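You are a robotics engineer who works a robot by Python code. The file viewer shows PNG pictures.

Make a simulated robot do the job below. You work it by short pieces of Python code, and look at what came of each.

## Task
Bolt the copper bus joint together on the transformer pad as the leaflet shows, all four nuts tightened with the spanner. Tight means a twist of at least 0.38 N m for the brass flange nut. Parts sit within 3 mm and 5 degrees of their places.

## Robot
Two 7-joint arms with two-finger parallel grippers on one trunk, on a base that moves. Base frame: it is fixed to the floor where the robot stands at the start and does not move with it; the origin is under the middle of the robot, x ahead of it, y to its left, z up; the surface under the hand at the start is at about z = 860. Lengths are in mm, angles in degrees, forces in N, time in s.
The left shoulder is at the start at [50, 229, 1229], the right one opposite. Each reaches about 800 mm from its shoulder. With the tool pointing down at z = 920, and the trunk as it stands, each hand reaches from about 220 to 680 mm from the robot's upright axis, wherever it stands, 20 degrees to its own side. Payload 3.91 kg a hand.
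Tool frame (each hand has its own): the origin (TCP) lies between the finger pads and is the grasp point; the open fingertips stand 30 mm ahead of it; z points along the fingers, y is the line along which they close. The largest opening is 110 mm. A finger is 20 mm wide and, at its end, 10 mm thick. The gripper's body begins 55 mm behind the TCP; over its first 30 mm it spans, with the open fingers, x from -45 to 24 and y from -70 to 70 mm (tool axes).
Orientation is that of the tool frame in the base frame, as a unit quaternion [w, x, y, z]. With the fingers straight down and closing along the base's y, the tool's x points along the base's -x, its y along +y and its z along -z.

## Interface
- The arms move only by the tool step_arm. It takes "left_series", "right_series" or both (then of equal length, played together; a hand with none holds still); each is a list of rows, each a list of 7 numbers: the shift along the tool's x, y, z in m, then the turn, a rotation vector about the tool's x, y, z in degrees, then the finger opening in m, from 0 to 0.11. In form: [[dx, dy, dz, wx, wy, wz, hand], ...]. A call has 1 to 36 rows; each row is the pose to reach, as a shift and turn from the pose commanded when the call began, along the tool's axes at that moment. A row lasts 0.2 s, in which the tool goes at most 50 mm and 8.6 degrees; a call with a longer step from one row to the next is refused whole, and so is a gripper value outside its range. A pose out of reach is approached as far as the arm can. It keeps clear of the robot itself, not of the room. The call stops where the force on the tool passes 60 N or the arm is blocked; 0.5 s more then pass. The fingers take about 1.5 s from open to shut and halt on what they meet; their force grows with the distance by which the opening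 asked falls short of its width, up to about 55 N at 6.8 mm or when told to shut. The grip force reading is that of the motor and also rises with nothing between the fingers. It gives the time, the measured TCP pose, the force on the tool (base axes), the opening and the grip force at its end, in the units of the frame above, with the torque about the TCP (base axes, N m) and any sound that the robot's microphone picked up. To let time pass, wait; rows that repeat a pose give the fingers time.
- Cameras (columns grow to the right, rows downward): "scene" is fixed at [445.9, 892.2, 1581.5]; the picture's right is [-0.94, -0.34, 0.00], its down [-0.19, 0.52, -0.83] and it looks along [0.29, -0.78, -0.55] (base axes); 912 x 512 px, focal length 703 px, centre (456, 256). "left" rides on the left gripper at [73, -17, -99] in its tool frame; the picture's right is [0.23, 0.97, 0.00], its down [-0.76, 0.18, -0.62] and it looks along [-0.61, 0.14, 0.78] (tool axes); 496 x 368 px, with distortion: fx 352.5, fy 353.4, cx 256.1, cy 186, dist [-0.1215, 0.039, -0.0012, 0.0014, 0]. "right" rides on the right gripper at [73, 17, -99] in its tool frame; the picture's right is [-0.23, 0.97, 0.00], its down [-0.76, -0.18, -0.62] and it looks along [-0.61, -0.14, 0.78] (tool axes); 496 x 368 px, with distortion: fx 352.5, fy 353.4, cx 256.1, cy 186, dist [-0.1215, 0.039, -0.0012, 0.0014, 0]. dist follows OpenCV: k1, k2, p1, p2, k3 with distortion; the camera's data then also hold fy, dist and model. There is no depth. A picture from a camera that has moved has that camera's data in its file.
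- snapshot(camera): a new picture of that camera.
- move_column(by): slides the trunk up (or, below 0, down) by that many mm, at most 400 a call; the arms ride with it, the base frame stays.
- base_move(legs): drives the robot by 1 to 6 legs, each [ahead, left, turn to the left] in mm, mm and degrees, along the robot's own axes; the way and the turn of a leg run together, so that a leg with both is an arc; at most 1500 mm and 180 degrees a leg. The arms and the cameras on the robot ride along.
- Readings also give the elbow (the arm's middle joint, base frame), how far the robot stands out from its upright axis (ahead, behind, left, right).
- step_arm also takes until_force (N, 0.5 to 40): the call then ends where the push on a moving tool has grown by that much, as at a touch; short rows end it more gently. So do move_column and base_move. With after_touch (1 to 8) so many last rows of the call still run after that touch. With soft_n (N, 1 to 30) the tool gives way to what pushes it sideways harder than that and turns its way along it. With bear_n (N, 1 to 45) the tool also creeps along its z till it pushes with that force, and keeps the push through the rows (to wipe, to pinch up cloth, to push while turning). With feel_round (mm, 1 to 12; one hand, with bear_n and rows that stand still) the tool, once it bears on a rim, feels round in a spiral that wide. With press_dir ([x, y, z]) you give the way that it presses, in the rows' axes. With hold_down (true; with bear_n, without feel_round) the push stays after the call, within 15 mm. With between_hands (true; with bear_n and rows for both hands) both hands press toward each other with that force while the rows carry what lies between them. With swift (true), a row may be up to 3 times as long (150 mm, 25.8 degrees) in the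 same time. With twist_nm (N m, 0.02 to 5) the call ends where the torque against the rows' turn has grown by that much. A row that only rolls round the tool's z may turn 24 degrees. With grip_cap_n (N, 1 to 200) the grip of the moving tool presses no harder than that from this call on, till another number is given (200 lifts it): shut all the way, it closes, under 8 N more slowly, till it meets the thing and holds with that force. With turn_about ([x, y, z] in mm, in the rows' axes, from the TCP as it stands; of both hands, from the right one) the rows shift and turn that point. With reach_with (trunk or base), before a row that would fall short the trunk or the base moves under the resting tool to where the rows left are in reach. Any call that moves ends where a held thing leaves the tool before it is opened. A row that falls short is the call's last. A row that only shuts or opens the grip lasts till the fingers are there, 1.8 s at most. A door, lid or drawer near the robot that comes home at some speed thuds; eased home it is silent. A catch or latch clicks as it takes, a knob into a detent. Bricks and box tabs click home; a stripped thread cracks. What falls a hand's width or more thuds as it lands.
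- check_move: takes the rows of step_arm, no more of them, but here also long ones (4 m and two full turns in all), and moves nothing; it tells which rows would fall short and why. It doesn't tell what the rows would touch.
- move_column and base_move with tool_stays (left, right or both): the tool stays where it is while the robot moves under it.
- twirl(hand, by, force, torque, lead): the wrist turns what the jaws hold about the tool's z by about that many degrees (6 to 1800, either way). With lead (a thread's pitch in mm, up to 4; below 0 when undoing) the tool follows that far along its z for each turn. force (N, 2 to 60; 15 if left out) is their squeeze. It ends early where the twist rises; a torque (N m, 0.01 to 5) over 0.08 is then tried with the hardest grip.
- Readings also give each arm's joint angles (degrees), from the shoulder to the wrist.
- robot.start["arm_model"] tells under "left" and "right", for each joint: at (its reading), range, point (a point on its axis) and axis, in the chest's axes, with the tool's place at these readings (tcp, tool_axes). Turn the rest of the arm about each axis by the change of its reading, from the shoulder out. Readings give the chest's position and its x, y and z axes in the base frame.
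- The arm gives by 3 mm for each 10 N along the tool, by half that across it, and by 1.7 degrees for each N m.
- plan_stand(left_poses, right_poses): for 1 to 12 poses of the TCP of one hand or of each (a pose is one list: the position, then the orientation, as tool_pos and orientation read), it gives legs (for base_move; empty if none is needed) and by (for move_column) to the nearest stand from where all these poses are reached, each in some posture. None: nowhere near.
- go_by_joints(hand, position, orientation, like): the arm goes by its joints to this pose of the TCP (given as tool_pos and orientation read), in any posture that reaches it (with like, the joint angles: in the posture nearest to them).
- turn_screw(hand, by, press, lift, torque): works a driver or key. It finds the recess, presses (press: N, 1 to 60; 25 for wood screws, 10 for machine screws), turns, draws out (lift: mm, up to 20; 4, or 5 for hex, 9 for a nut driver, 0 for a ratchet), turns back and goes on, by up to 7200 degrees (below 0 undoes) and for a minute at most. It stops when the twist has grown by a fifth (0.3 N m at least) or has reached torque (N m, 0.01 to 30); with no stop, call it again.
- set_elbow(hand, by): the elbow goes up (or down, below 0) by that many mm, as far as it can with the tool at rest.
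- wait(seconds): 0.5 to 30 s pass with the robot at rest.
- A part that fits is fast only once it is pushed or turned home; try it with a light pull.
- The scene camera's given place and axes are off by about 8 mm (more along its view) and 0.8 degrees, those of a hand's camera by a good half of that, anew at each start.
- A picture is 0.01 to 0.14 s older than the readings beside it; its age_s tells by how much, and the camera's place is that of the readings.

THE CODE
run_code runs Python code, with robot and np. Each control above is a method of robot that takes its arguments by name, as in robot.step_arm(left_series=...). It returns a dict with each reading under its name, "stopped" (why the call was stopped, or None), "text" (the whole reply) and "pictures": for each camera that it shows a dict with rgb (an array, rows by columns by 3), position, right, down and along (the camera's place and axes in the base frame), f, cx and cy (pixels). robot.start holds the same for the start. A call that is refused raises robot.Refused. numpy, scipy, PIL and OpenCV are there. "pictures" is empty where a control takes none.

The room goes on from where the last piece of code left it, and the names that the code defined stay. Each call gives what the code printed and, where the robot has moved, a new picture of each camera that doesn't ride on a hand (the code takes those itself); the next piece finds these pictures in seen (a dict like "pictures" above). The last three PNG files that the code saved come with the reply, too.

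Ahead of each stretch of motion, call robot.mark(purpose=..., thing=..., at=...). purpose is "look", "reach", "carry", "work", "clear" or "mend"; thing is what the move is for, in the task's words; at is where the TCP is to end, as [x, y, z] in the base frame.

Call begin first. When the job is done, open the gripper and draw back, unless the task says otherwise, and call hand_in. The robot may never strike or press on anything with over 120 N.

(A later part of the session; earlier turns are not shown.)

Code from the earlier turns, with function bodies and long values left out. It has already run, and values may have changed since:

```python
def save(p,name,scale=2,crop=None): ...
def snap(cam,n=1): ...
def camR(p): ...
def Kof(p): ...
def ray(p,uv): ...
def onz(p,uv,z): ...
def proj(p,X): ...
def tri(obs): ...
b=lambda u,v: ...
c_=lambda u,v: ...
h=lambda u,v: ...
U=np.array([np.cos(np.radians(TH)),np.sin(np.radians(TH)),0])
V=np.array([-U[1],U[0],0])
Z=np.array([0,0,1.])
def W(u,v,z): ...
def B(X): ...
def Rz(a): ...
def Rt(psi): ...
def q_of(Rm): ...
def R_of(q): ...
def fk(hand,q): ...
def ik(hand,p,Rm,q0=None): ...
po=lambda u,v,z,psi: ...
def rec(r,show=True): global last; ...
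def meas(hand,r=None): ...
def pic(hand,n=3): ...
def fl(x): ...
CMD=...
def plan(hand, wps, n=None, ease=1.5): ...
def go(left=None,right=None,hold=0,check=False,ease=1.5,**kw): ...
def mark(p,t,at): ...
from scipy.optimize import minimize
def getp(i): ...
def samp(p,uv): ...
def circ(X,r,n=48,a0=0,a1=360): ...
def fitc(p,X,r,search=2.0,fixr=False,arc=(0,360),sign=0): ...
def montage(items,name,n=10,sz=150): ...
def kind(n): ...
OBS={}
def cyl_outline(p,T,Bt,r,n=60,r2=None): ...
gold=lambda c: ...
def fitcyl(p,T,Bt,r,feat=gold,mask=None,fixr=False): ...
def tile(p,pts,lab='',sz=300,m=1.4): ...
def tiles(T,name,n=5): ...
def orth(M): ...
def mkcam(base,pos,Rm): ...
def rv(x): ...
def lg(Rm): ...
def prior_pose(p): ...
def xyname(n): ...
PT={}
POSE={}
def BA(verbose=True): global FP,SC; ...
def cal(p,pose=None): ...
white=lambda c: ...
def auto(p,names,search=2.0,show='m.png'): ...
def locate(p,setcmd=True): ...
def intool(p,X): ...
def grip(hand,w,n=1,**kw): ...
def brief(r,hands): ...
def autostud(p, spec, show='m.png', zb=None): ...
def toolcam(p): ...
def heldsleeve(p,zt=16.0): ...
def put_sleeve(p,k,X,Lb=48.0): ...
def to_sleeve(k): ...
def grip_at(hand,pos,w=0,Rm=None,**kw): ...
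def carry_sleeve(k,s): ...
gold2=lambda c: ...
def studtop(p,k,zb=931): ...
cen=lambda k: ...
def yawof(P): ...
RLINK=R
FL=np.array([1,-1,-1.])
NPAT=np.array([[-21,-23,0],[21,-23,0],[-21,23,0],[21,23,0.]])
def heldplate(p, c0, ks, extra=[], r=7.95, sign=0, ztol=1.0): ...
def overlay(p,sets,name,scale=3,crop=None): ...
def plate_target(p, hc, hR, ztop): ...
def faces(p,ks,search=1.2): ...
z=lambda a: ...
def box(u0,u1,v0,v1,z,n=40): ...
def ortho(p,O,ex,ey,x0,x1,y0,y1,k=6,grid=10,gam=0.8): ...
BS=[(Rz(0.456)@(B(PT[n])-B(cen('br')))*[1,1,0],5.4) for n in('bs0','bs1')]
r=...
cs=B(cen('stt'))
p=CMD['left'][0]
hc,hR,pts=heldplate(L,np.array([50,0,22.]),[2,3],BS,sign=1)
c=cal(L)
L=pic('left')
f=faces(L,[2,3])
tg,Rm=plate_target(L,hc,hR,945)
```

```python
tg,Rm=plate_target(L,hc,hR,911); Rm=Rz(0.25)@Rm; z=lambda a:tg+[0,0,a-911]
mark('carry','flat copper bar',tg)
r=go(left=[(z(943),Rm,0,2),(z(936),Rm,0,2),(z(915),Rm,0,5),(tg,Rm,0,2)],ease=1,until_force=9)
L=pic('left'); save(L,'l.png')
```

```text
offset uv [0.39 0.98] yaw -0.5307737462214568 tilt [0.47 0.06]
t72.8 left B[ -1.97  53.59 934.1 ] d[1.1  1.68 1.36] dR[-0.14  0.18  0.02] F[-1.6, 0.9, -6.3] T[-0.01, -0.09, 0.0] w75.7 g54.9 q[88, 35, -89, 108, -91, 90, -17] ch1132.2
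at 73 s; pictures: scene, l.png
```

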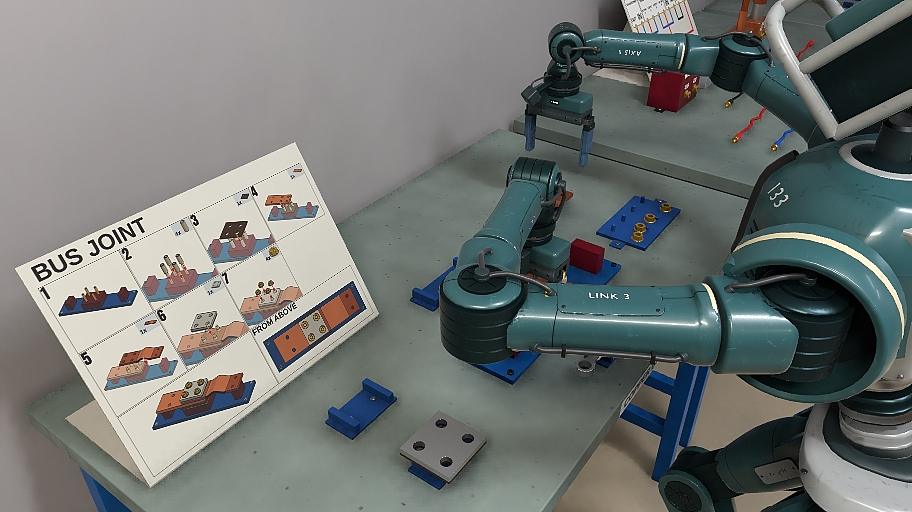

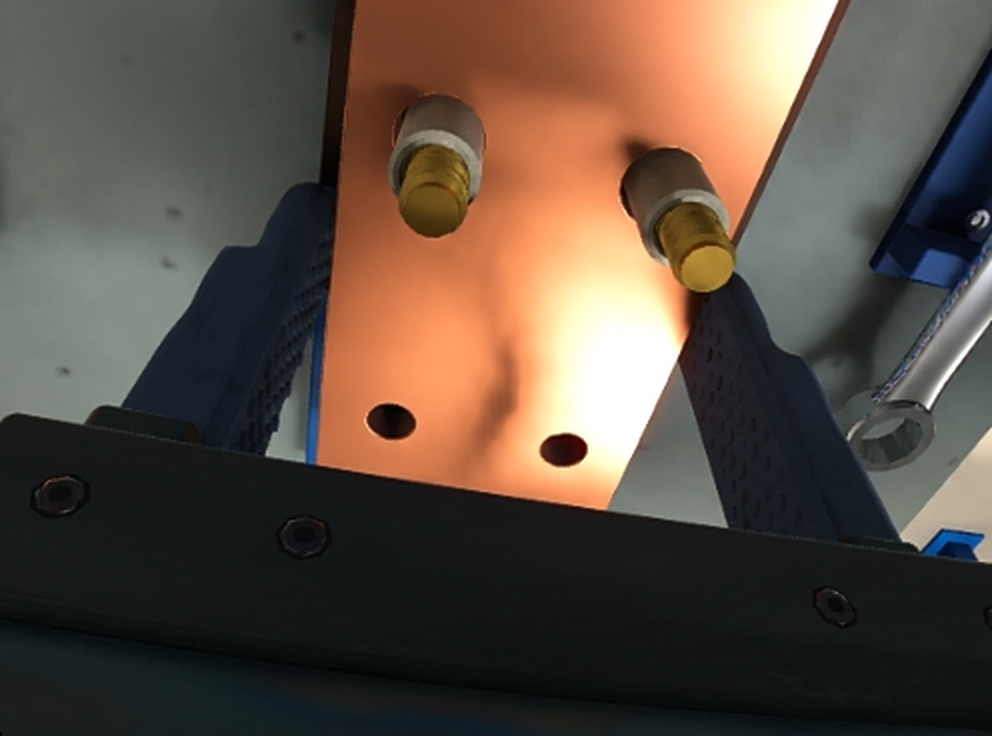

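```python
LSP2=L
f=faces(L,[2,3],2.0); locate(L,False); print('bar top',POSE[L['id']][0][2]-hc[2])
p=CMD['left'][0].copy()
mark('clear','flat copper bar',p+[0,0,55])
grip_at('left',p-[0,0,0.8],100)
gl=cen('st').copy(); gl[2]=910.5; gr=W(165.2,-245.5,905)
CMD['right'][0]=POSE[RLINK['id']][0].copy()
mark('reach','flexible link (right hand); steel plate (left hand)',gr)
go(left=[(p+[0,0,55],None,100,35),(gl+[0,0,65]-30*V,None,100),(gl+[0,0,35],Rt(90-0.2),100),(gl+[0,0,5],None,100,20),(gl,None,100,5)],
   right=[(gr+[0,0,45],Rt(-90-0.2),105),(gr+[0,0,5],None,105,20),(gr,None,105,5)])
L=pic('left'); R=pic('right'); save(L,'l.png'); save(R,'r.png')
auto(L,['st0','st1','st2','st3'],2.5,None); locate(L); print(intool(L,cen('st'))); LST=L
auto(R,['lk0'],2.5,'m2.png'); locate(R); print(intool(R,cen('lk')))
```

```text
located [ -1.94  52.36 935.6 ] vs cmd [1.12 0.45 2.87] [-0.08  0.15  0.07] res [ 1.2 -1.4 -1.   1.4 -0.4 -0.5  1.8 -0.1 -0.2  0.7]
bar top 913.7730763302927
t74.7 left B[ -2.64  53.4  933.3 ] d[0.43 1.49 1.36] dR[-0.14  0.18 -0.14] F[-0.8, -0.1, -0.1] T[-0.01, -0.01, 0.02] w99.5 g0.0 q[88, 35, -89, 109, -92, 90, -17] ch1132.1
t77.5 left B[-52.13 333.71 910.4 ] d[-0.64  1.52 -0.1 ] dR[-0.3   0.21  0.15] F[-0.2, 0.0, 0.8] T[0.0, 0.03, 0.04] w99.5 g0.1 q[80, 83, -86, 116, -93, 86, -57] ch1132.1
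t77.5 right B[ 163.49 -246.5   903.8 ] d[-1.71 -1.   -1.2 ] dR[0.09 0.07 0.31] F[-0.3, -1.1, -0.4] T[0.01, 0.01, -0.03] w105.4 g0.0 q[91, 27, -99, 64, -85, 83, -54] ch1132.1
located [-50.77 332.26 910.34] vs cmd [ 0.73  0.06 -0.16] [-0.2   0.19  0.08] res [ 0.2 -0.1  0.1 -0.1 -0.5 -0.   0.1  0.1  0.3 -1.  -0.6 -0.  -0.  -0.2]
[-0.02  0.68 20.49]
located [ 163.22 -245.88  903.84] vs cmd [-1.98 -0.38 -1.16] [0.09 0.13 0.35] res [-0.1 -0.1 -0.3  0.9 -0.   0.   0.   0. ]
[67.03  2.45 17.66]
at 78 s; pictures: scene, l.png, r.png, m2.png
```

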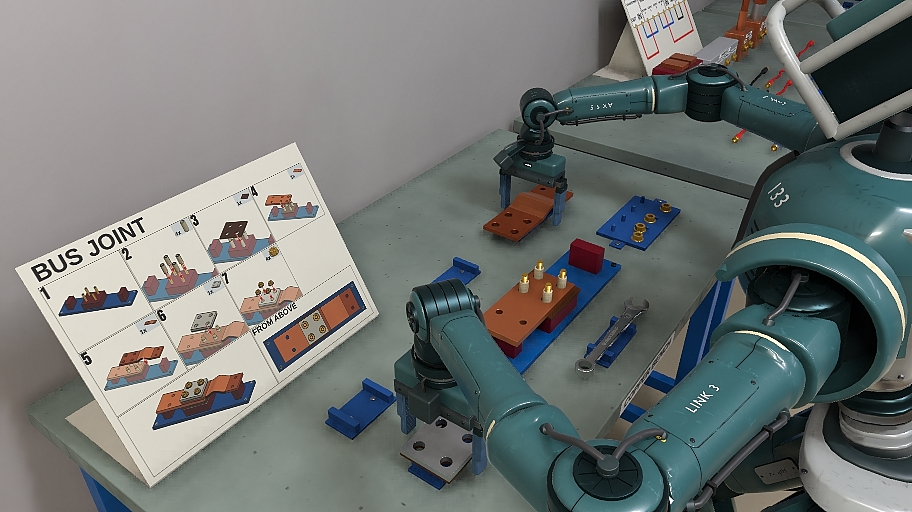

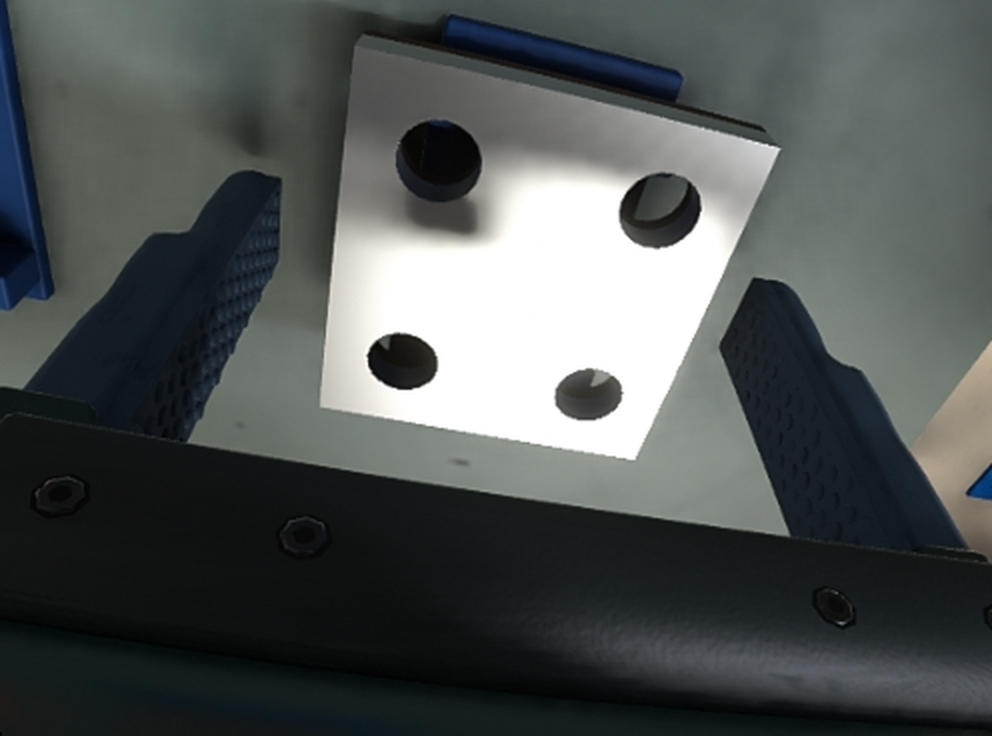

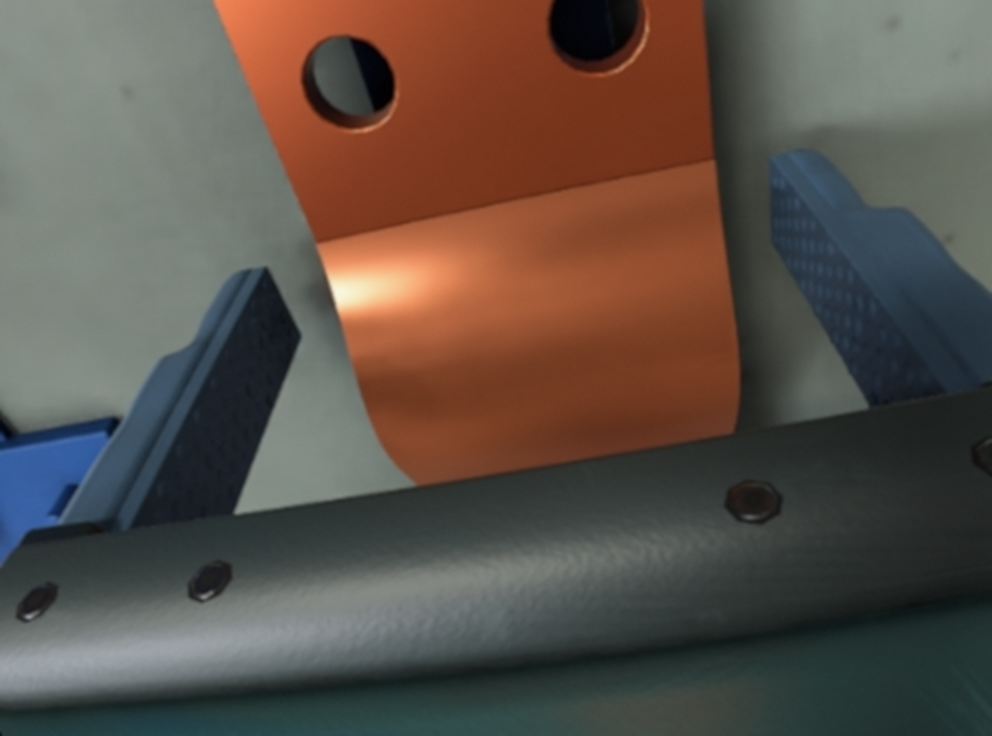

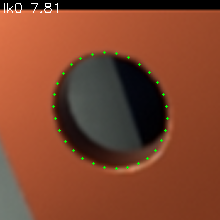

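```python
RL0=R
r=grip_at('right',W(165.2,-245.5,904.5),0,grip_cap_n=200)
if r['right_finger_force']<35: r=grip('right',0)
assert 70<r['right_width']<80
cs=B(cen('stt')); tg=W(cs[0]-0.4,cs[1]-66.7,978); p=CMD['right'][0]
mark('carry','flexible link',tg)
go(right=[(p+[0,0,38],None,0,18),(W(100,-170,985),None,0,30),(tg+[0,0,10],Rt(-90-0.3),0,35),(tg,None,0,6)])
R=pic('right'); save(R,'r.png')
```

```text
t78.7 right B[ 163.6  -246.15  904.1 ] d[-1.6  -0.65 -0.4 ] dR[0.18 0.14 0.15] F[-0.3, 0.1, 1.3] T[0.1, 0.13, 0.02] w75.9 g54.5 q[91, 27, -99, 63, -85, 83, -54] ch1130.7
t81.9 right B[ -2.83 -64.2  978.8 ] d[1.14 0.47 0.8 ] dR[-0.02 -0.16  0.16] F[0.0, 0.2, -10.1] T[0.03, 0.0, -0.04] w75.9 g55.5 q[100, 17, -95, 98, -81, 86, -10] ch1130.3
at 82 s; pictures: scene, r.png
```

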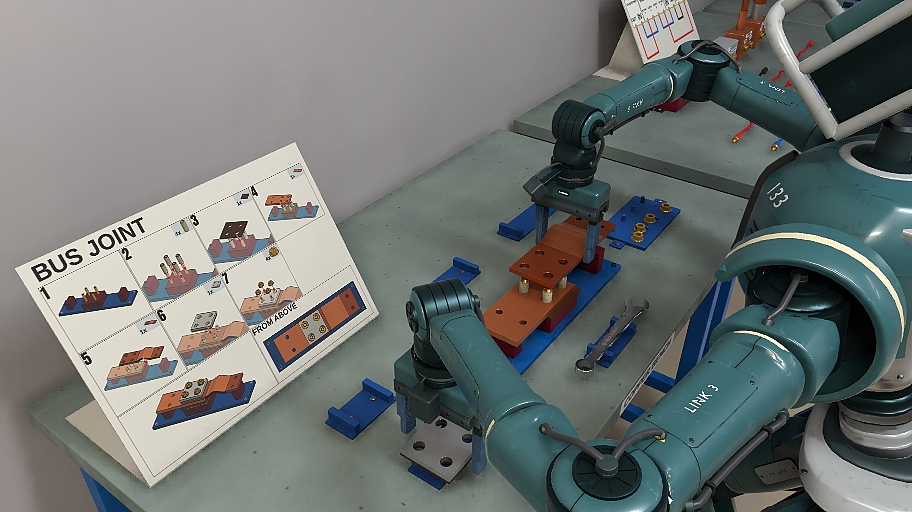

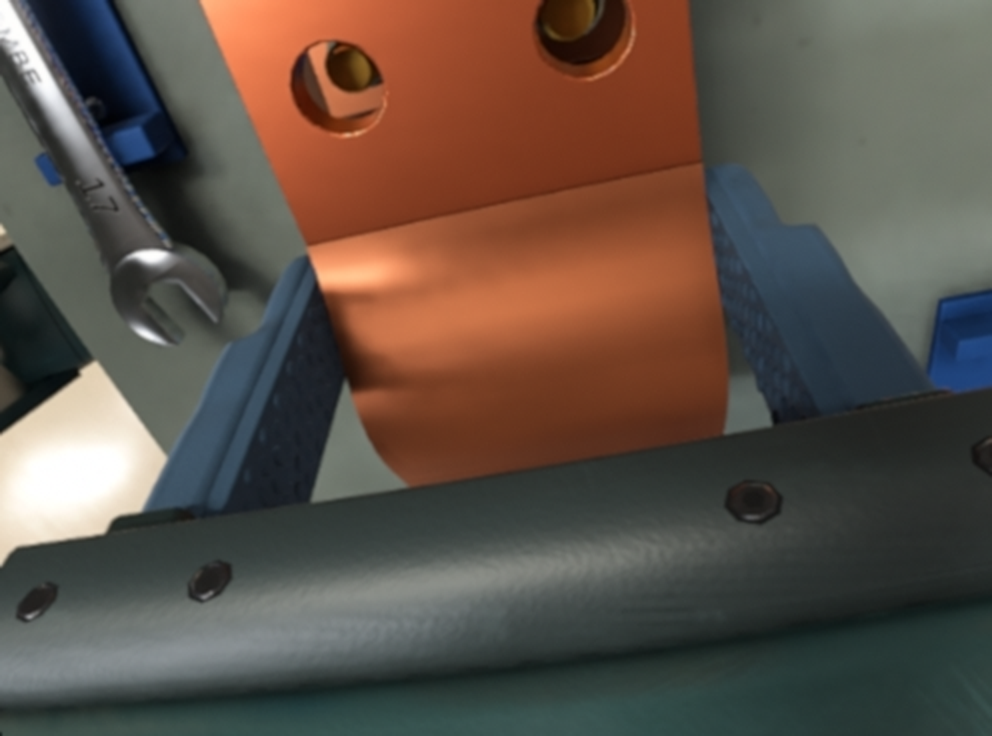

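```python
def fitc(p,X,r,search=2.0,fixr=False,arc=(0,360),sign=0):
    X=np.array(X,float); px=np.linalg.norm(X-p['position'])/p['f']; d=0.6*px
    q=proj(p,circ(X,r,48,*arc)); ok=(q[:,1]>4)&(q[:,0]>4)&(q[:,0]<p['rgb'].shape[1]-5)
    def sc(x):
        rr=r if fixr else x[2]; C=X+[x[0],x[1],0]
        g=samp(p,proj(p,circ(C,rr+d,48,*arc)))-samp(p,proj(p,circ(C,rr-d,48,*arc)))
        g=np.linalg.norm(g,axis=1) if sign==0 else np.maximum(sign*g.sum(1),0)
        return -np.mean(np.sqrt(g+1)[ok])+(0 if fixr else 3*max(0,abs(rr-r)-0.8))
    gs=np.arange(-search,search+.01,max(0.5*px,search/6))
    best=min(((sc([a,b_,r]),a,b_) for a in gs for b_ in gs))
    x0=np.array([best[1],best[2],r])
    s=minimize(sc,x0,method='Nelder-Mead',options=dict(xatol=.01,fatol=1e-4,initial_simplex=np.r_[[x0],x0+0.3*np.eye(3)]))
    return X+[s.x[0],s.x[1],0],(r if fixr else s.x[2]),-s.fun
RSP=R
hc,hR,pts=heldplate(R,np.array([66.5,0,17.8]),[0,1],ztol=0.5)
f=faces(R,[0,1],2.0); locate(R); tg,Rm=plate_target(R,hc,hR,944)
overlay(R,[pts,f],'m.png',7,(130,0,330,90))
S=snap('scene',4); cS=cal(S); tp,tR=POSE[R['id']]
for k in range(4):
    X0=tp+tR@(hc+hR@NPAT[k]); X,rr,s=fitc(cS,X0,7.7,2); print(k,proj(cS,X)-proj(cS,X0))
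overlay(S,[np.concatenate([proj(cS,circ(tp+tR@(hc+hR@N),8,24)) for N in NPAT])],'m2.png',10,(490,210,620,320))
```

```text
plate in tool [66.48  0.07 18.14] [-0.48  2.18  0.3 ] res [-0.3  0.1  0.2 -0.1]
located [ -2.71 -63.73 977.15] vs cmd [ 1.26  0.93 -0.85] [-0.04 -0.14  0.25] res [ 2.   1.3 -1.9 -2.   0.2  1.  -2.3 -0.1  0.1  0.7]
offset uv [-1.03 -0.7 ] yaw 0.031273214301566155 tilt [-0.63 -2.18]
0 [-0.19 -0.63]
1 [-0.21 -0.43]
2 [-0.37  0.22]
3 [-0.46  0.47]
at 82 s; pictures: m.png, m2.png
```

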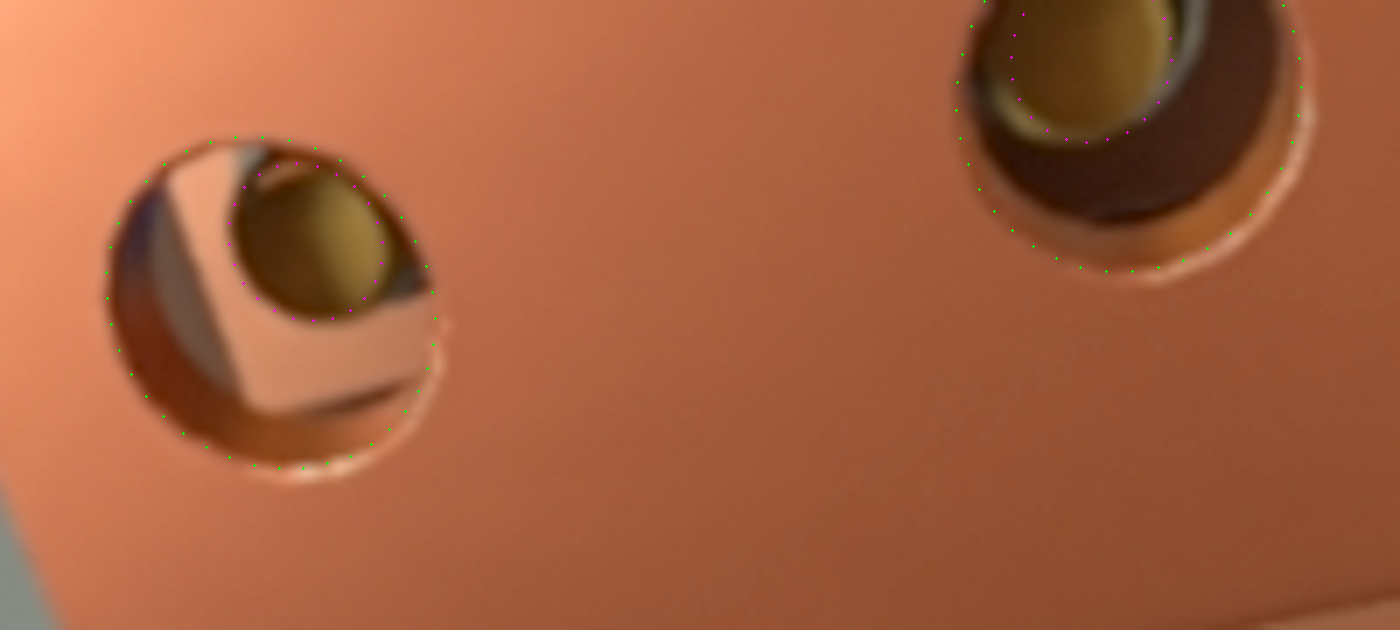

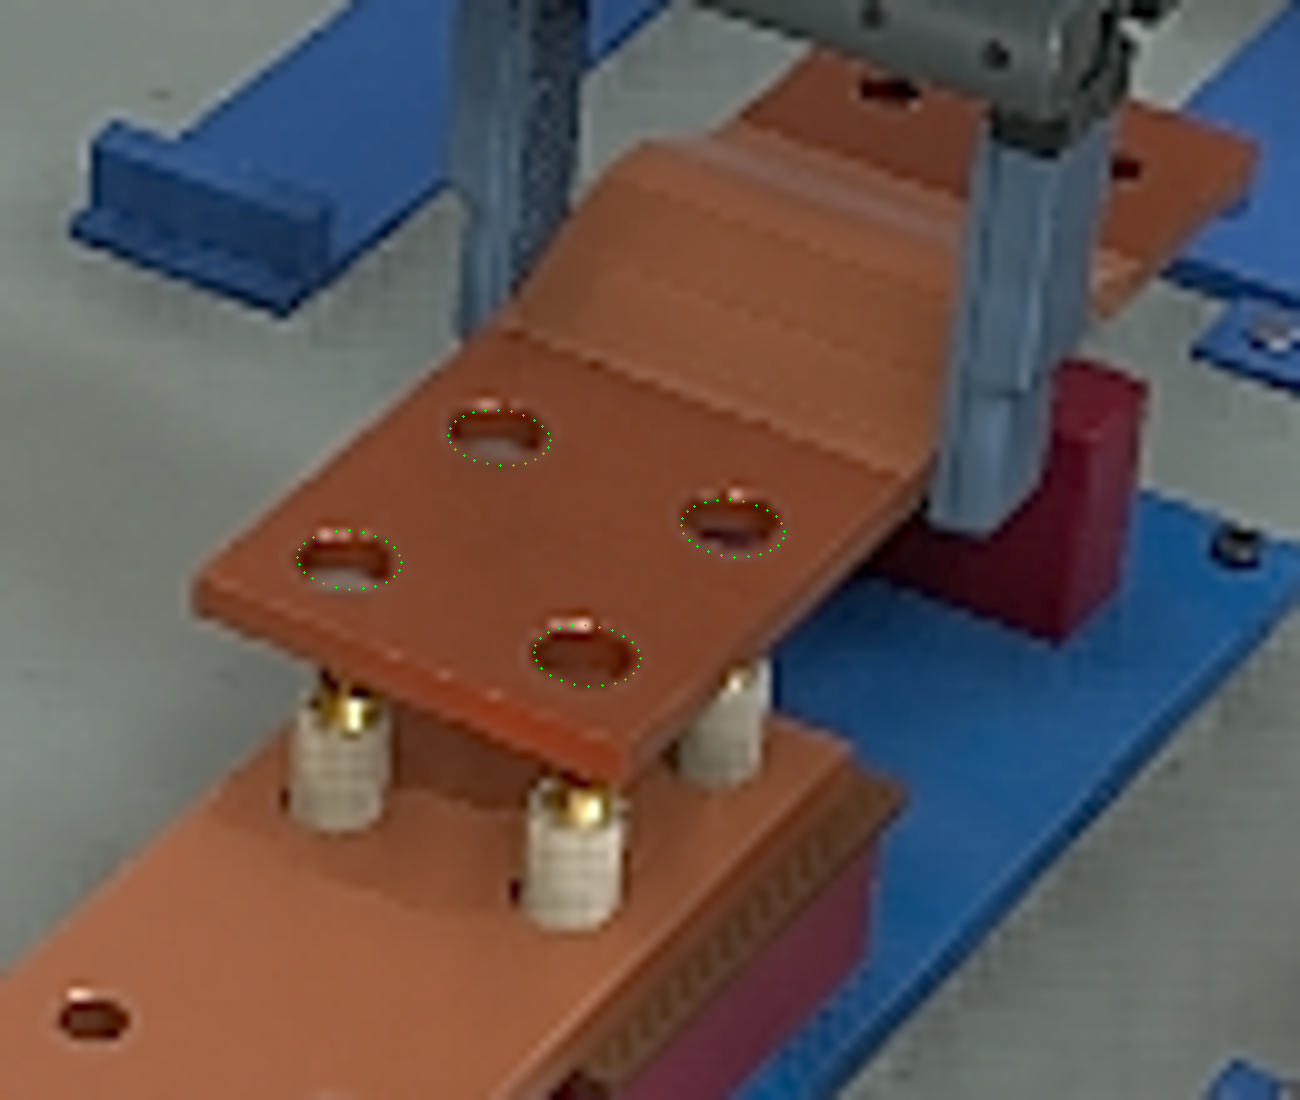

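```python
tc=toolcam(R); A=Rt(-90).T@np.array([U,V,Z]).T
H2=[fitc(tc,(np.array([66.5,0,17.8])+A@NPAT[k])*FL,8.0,1.5)[0]*FL for k in (0,1)]; print(H2)
hR=A; hc=np.mean([H2[k]-A@NPAT[k] for k in (0,1)],0); print(hc)
OBS[R['id'],'stf0']=np.array([313,248])/7+[129.5,-.5]; OBS[R['id'],'stf1']=np.array([1080,56])/7+[129.5,-.5]
locate(R); tg,Rm=plate_target(R,hc,hR,943.5)
for k in (0,1): OBS.pop((R['id'],f'stf{k}'))
mark('carry','flexible link',tg)
go(right=[(tg+[0,0,11],Rm,0,5),(tg,Rm,0,4)],ease=1,until_force=7)
R=pic('right')
f=faces(R,[0,1],1.5); locate(R); tg,Rm=plate_target(R,hc,hR,943.5)
overlay(R,[pts,f],'m.png',7,(130,0,330,90))
```

```text
[array([ 43.92, -20.61,  17.8 ]), array([43.61, 20.89, 17.8 ])]
[66.77  0.14 17.8 ]
located [ -2.48 -63.43 978.43] vs cmd [1.49 1.23 0.43] [-0.03 -0.15  0.2 ] res [-0.1 -0.1  0.1 -0.2  0.7  1.4 -0.2  0.1 -0.  -0. ]
offset uv [-1.4 -1.3] yaw -0.2083321598771649 tilt [-0.16 -0.01]
t83.3 right B[ -5.03 -65.23 961.3 ] d[-0.91 -0.5   0.01] dR[ 0.07 -0.09 -0.11] F[0.1, -0.5, -10.8] T[0.08, -0.03, -0.01] w75.9 g54.7 q[99, 18, -96, 99, -82, 85, -9] ch1130.3
located [ -4.45 -64.76 961.12] vs cmd [-0.33 -0.02 -0.17] [ 0.1  -0.1  -0.09] res [-0.7  0.5  0.9 -0.4  1.1  0.2  1.3  0.1 -0.   0. ]
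offset uv [ 0.02 -0.01] yaw 0.29238477799981194 tilt [-0.07 -0.12]
at 83 s; pictures: scene, m.png
```

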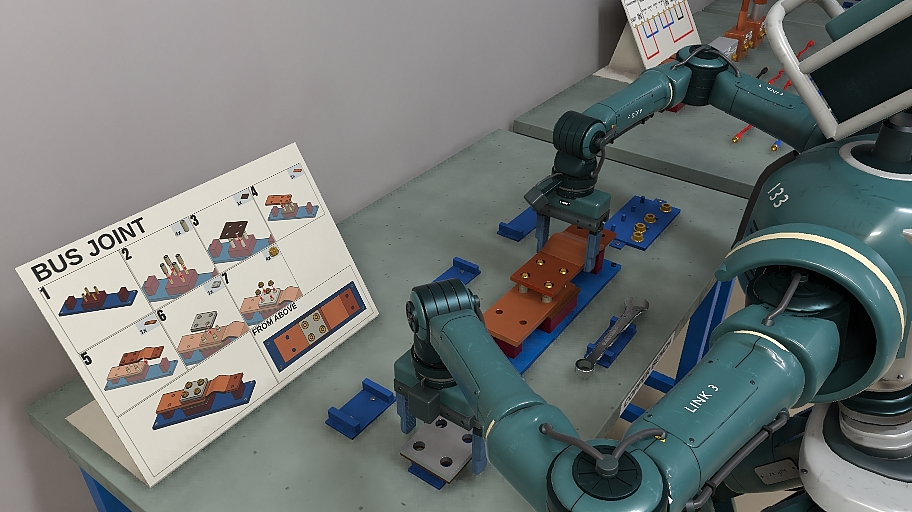

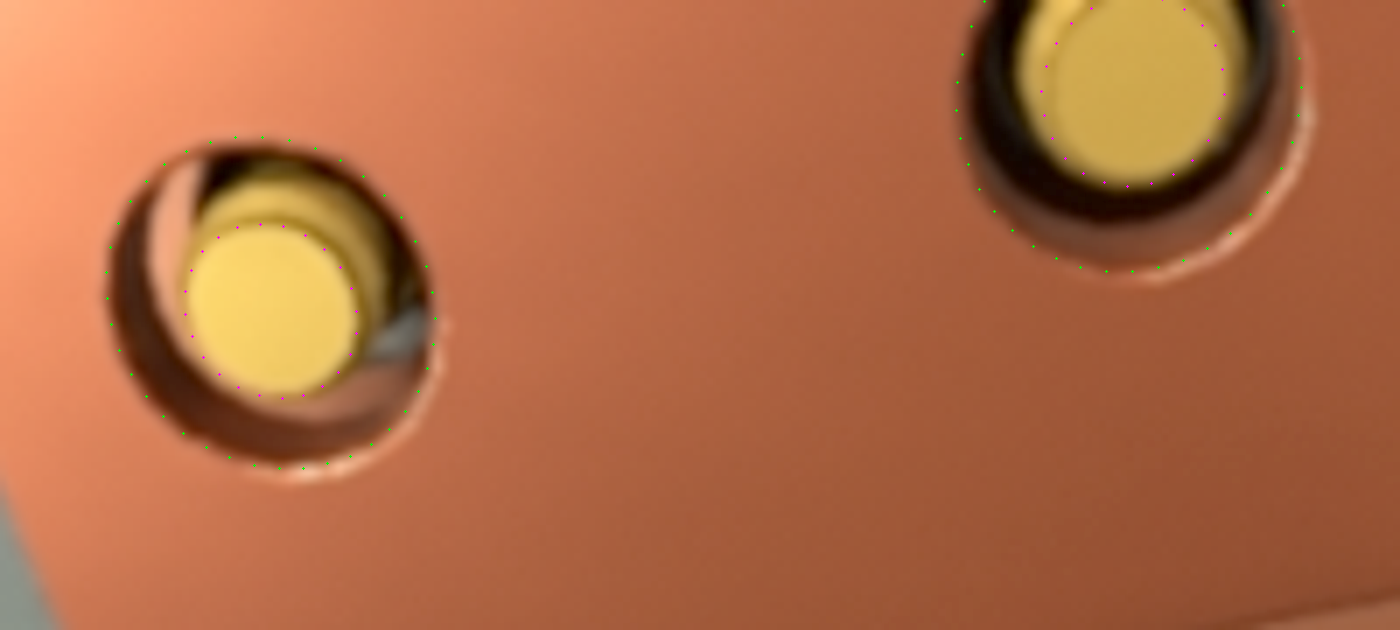

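```python
tg=CMD['right'][0].copy()+0.1*U; tg[2]=919+17.8; z=lambda a:tg+[0,0,a-919]
mark('carry','flexible link',tg)
r=go(right=[(z(935),None,0,2.2),(z(923),None,0,5),(tg,None,0,2)],ease=1,until_force=9)
R=pic('right'); save(R,'r.png'); RSP2=R
f=faces(R,[0,1],2.0); locate(R,False); print('link top',POSE[R['id']][0][2]-hc[2])
```

```text
t85.3 right B[ -6.13 -66.48 950.6 ] d[-1.78 -1.72 13.8 ] dR[ 0.5   0.09 -0.27] F[0.9, 2.1, -10.8] T[0.07, -0.08, -0.04] w75.9 g54.8 q[98, 18, -97, 99, -84, 84, -9] ch1130.2
   >> stopped in row 8 (right hand): the force on the tool changed by as much as was asked; the commanded pose now lies on the row's line, as far along as the tool got {'stopped in row 8 (right hand)': "the force on the tool changed by as much as was asked; the commanded pose now lies on the row's line, as far along as the tool got"}
   (CMD position reset to the reading)
located [ -4.24 -65.33 950.02] vs cmd [ 1.89  1.16 -0.58] [ 0.52  0.07 -0.24] res [-0.2  1.2  0.5 -1.2  2.1  0.1  0.8  0.1  0.1  0.3]
link top 932.2236915152605
at 85 s; pictures: scene, r.png
```

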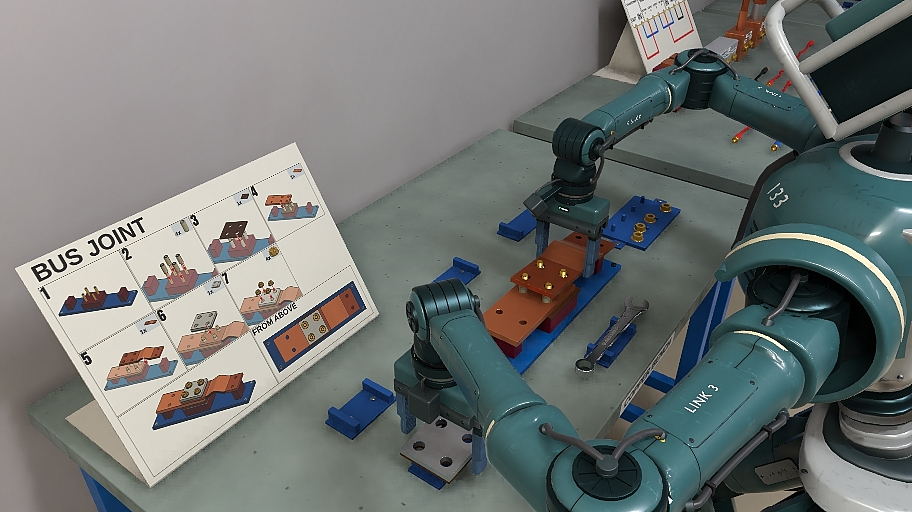

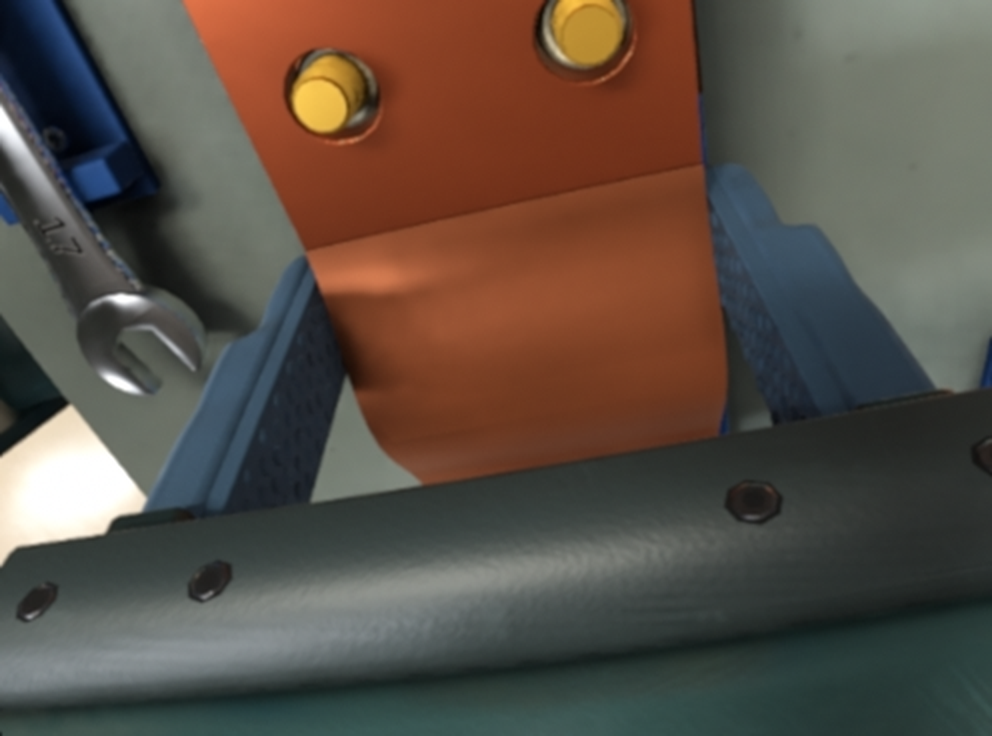

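```python
S=snap('scene',6); cS=cal(S); tp,tR=POSE[R['id']]; tc=toolcam(R); cR=cal(R)
save(S,'s.png',10,(490,215,630,330)); save(R,'r.png',7,(130,0,365,135))
for uv in [h(333,96),h(584,35)]:
    for z in (12,13.5,15):
        X,rr,s=fitc(tc,onz(tc,uv,-z),8.0,1.0); print(z,X*FL,rr)
```

```text
12 [ 44.32 -20.24  12.  ] 7.632785155544759
13.5 [ 43.97 -20.7   13.5 ] 7.733025896423301
15 [ 43.63 -21.18  15.  ] 7.834791536584451
12 [44.31 20.55 12.  ] 7.646581701693629
13.5 [43.97 20.61 13.5 ] 7.745677363886937
15 [43.62 20.68 15.  ] 7.8491456076660775
at 85 s; pictures: s.png, r.png
```

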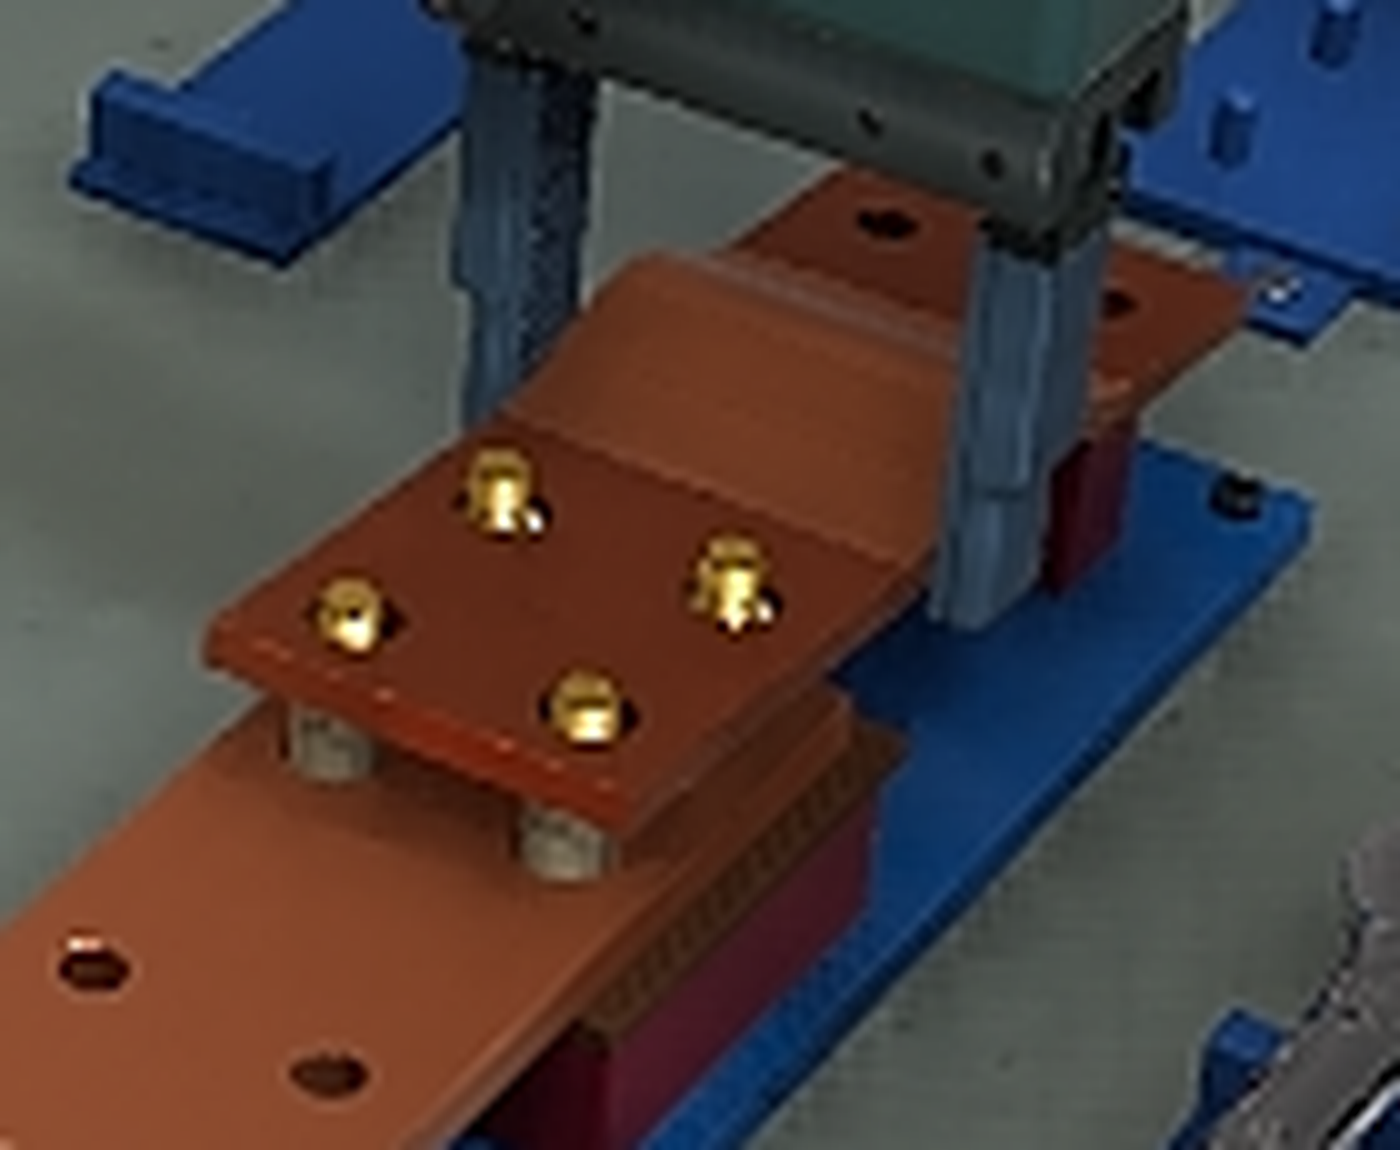

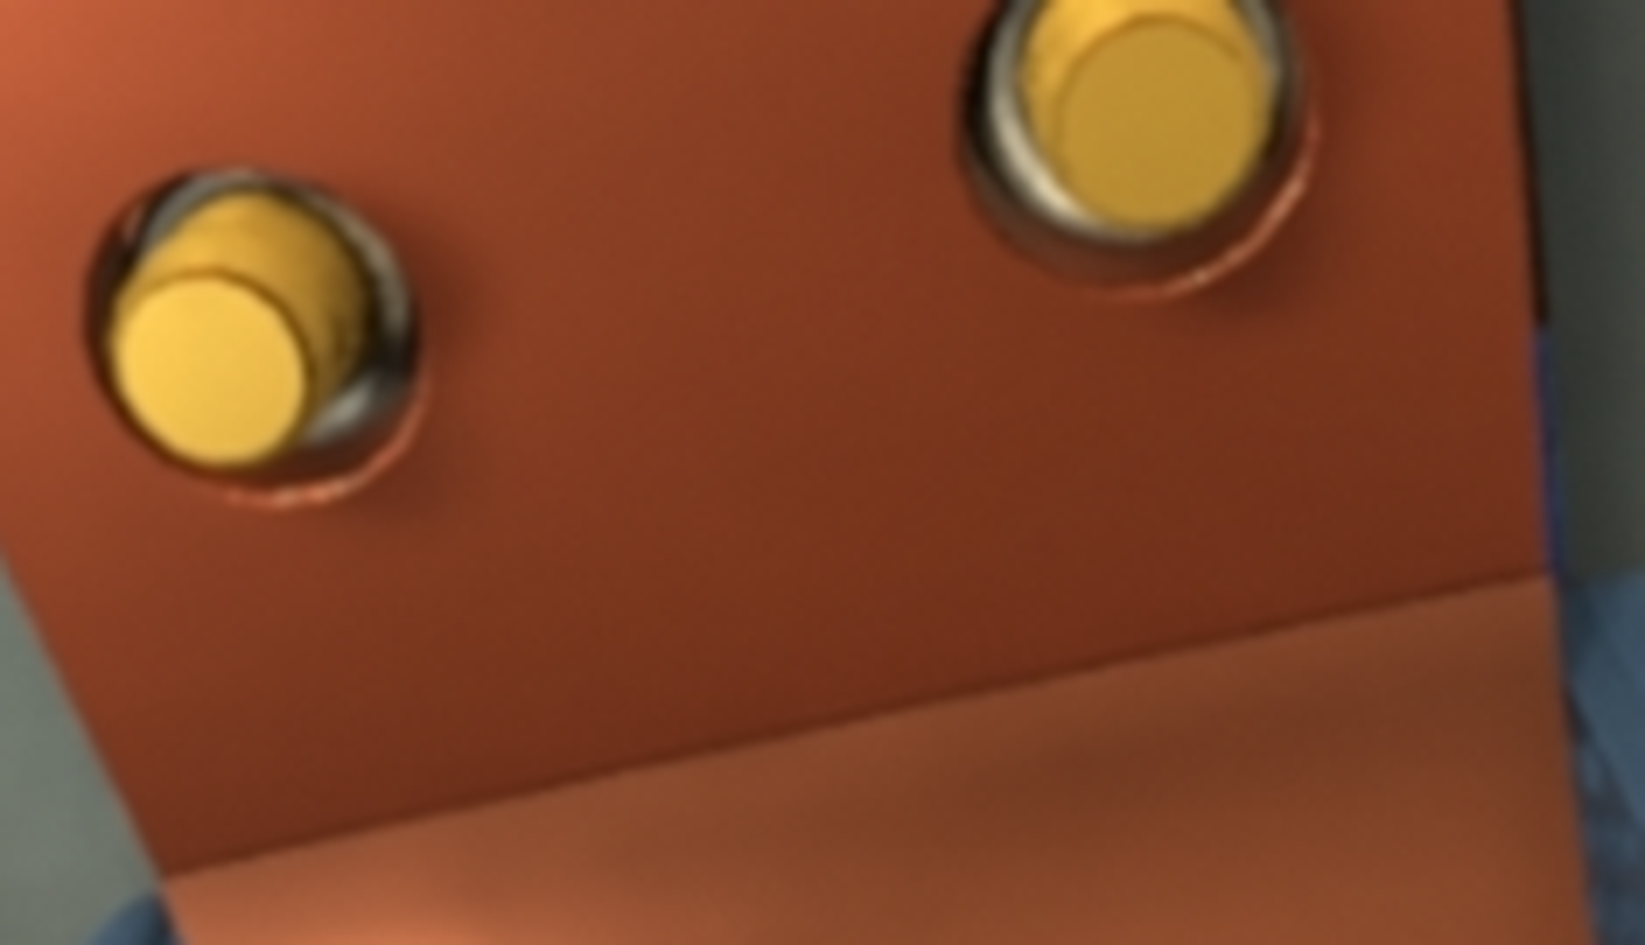

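```python
c=cal(LSP2); pts=[]
for k in (2,3):
    for zt in (931,932):
        X0=PT[f'stt{k}'].copy(); X0[2]=zt; X,rr,s=fitc(c,X0,7.3,0.8,arc=(120,400)); print(k,zt,B(X)-B(X0),rr)
    pts.append(proj(c,circ(X,rr,40)))
overlay(LSP2,[np.concatenate(pts),np.concatenate([proj(c,circ(PT[f'stt{k}']*[1,1,0]+[0,0,zz],r_,30)) for k in (2,3) for zz,r_ in ((932,5),(943.5,4.15))])],'m2.png',8,(180,35,380,155))
# link model: pattern-centre origin, bench-like axes, top face z=0
def line(a,b_,n): return np.linspace(a,b_,n)
def edgescore(c,X,Nn,d=0.7):
    q=proj(c,X); n2=proj(c,X+0.1*Nn)-q; n2/=np.linalg.norm(n2,axis=1)[:,None]
    ok=(q[:,1]>3); return np.sum(ok*np.sqrt(1+np.linalg.norm(samp(c,q+d*n2)-samp(c,q-d*n2),axis=1)))/ok.sum()
MX=[];MN=[]
for sg in(-1,1): MX.append(line([38*sg,-49,0],[38*sg,-22,0],30)); MN.append(np.tile([sg,0,0],(30,1)))
MX.append(line([-36,-50,0],[36,-50,0],20)); MN.append(np.tile([0,1,0],(20,1)))
for k in(0,1): q=circ([0,0,0],1,30); MX.append(NPAT[k]+8*q); MN.append(q)
MX=np.concatenate(MX);MN=np.concatenate(MN)
def linkpose(x): return np.array([43.8,0,0])+x[:3],rv(x[3:6])@A   # about the inner holes' midpoint
for P_,z0,pit in((RSP,17.8,0),(R,14,5)):
    c=toolcam(P_)
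    def sc(x,d):
        o,Rm=linkpose(x); return -edgescore(c,(o+(MX+[0,23,0])@Rm.T)*FL,MN@Rm.T*FL,d)+0.02*((x[2]-z0)**2+(x[4]-pit)**2)+0.1*x[3]**2
    x=np.array([0,0,z0,0,pit,0.])
    for d in(2,1,.7): x=minimize(sc,x,args=(d,),method='Nelder-Mead',options=dict(xatol=.005,fatol=1e-4,initial_simplex=np.r_[[x],x+0.3*np.eye(6)])).x
    print(x)
o,Rl=linkpose(x); LX=x
overlay(R,[proj(c,(o+(MX+[0,23,0])@Rl.T)*FL)],'m.png',6,(80,0,365,135))
tp,tR=POSE[R['id']]; w=lambda X:tp+(o+(np.array(X)+[0,23,0])@Rl.T)@tR.T
for k in range(4): print(k,B(w(NPAT[k]))-B(PT[f'stt{k}'])*[1,1,0],B(w(NPAT[k]-[0,0,8]))-B(PT[f'stt{k}'])*[1,1,0])
for sg in(-1,1):
    X0=w([21*sg-0.8,-155,0]); X,rr,s=fitc(cS,X0,5.0,3); print('small',proj(cS,X)-proj(cS,X0),X0[2])
overlay(S,[np.concatenate([proj(cS,w(circ(N,8,24))) for N in NPAT]+[proj(cS,w(circ([21*sg,-155,0],5.5,16))) for sg in(-1,1)]+[proj(cS,w(line([-38,40,0],[38,40,0],30)))]+[proj(cS,w(line([38*sg,-50,0],[38*sg,40,0],30))) for sg in(-1,1)])],'s.png',10,(490,215,630,330))
```

```text
2 931 [0.55 0.06 0.  ] 7.347885351711491
2 932 [ 0.93 -0.37  0.  ] 7.279936581015422
3 931 [ 0.62 -0.13  0.  ] 7.327257764353231
3 932 [ 0.6  -0.56  0.  ] 7.258241801613385
[-0.31 -0.05 19.15 -0.52 -0.62  0.15]
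[-0.38 -0.29 15.46 -0.59  4.54 -0.29]
0 [ -0.32  -0.81 934.78] [ -0.26  -0.11 926.81]
1 [ -0.28  -0.89 935.07] [ -0.22  -0.19 927.1 ]
2 [ -0.24  -0.81 938.8 ] [ -0.18  -0.11 930.83]
3 [ -0.24  -1.11 939.09] [ -0.18  -0.41 931.12]
small [1.63 0.35] 923.2370372879379
small [0.39 0.27] 923.5284301510641
at 85 s; pictures: m2.png, m.png, s.png
```

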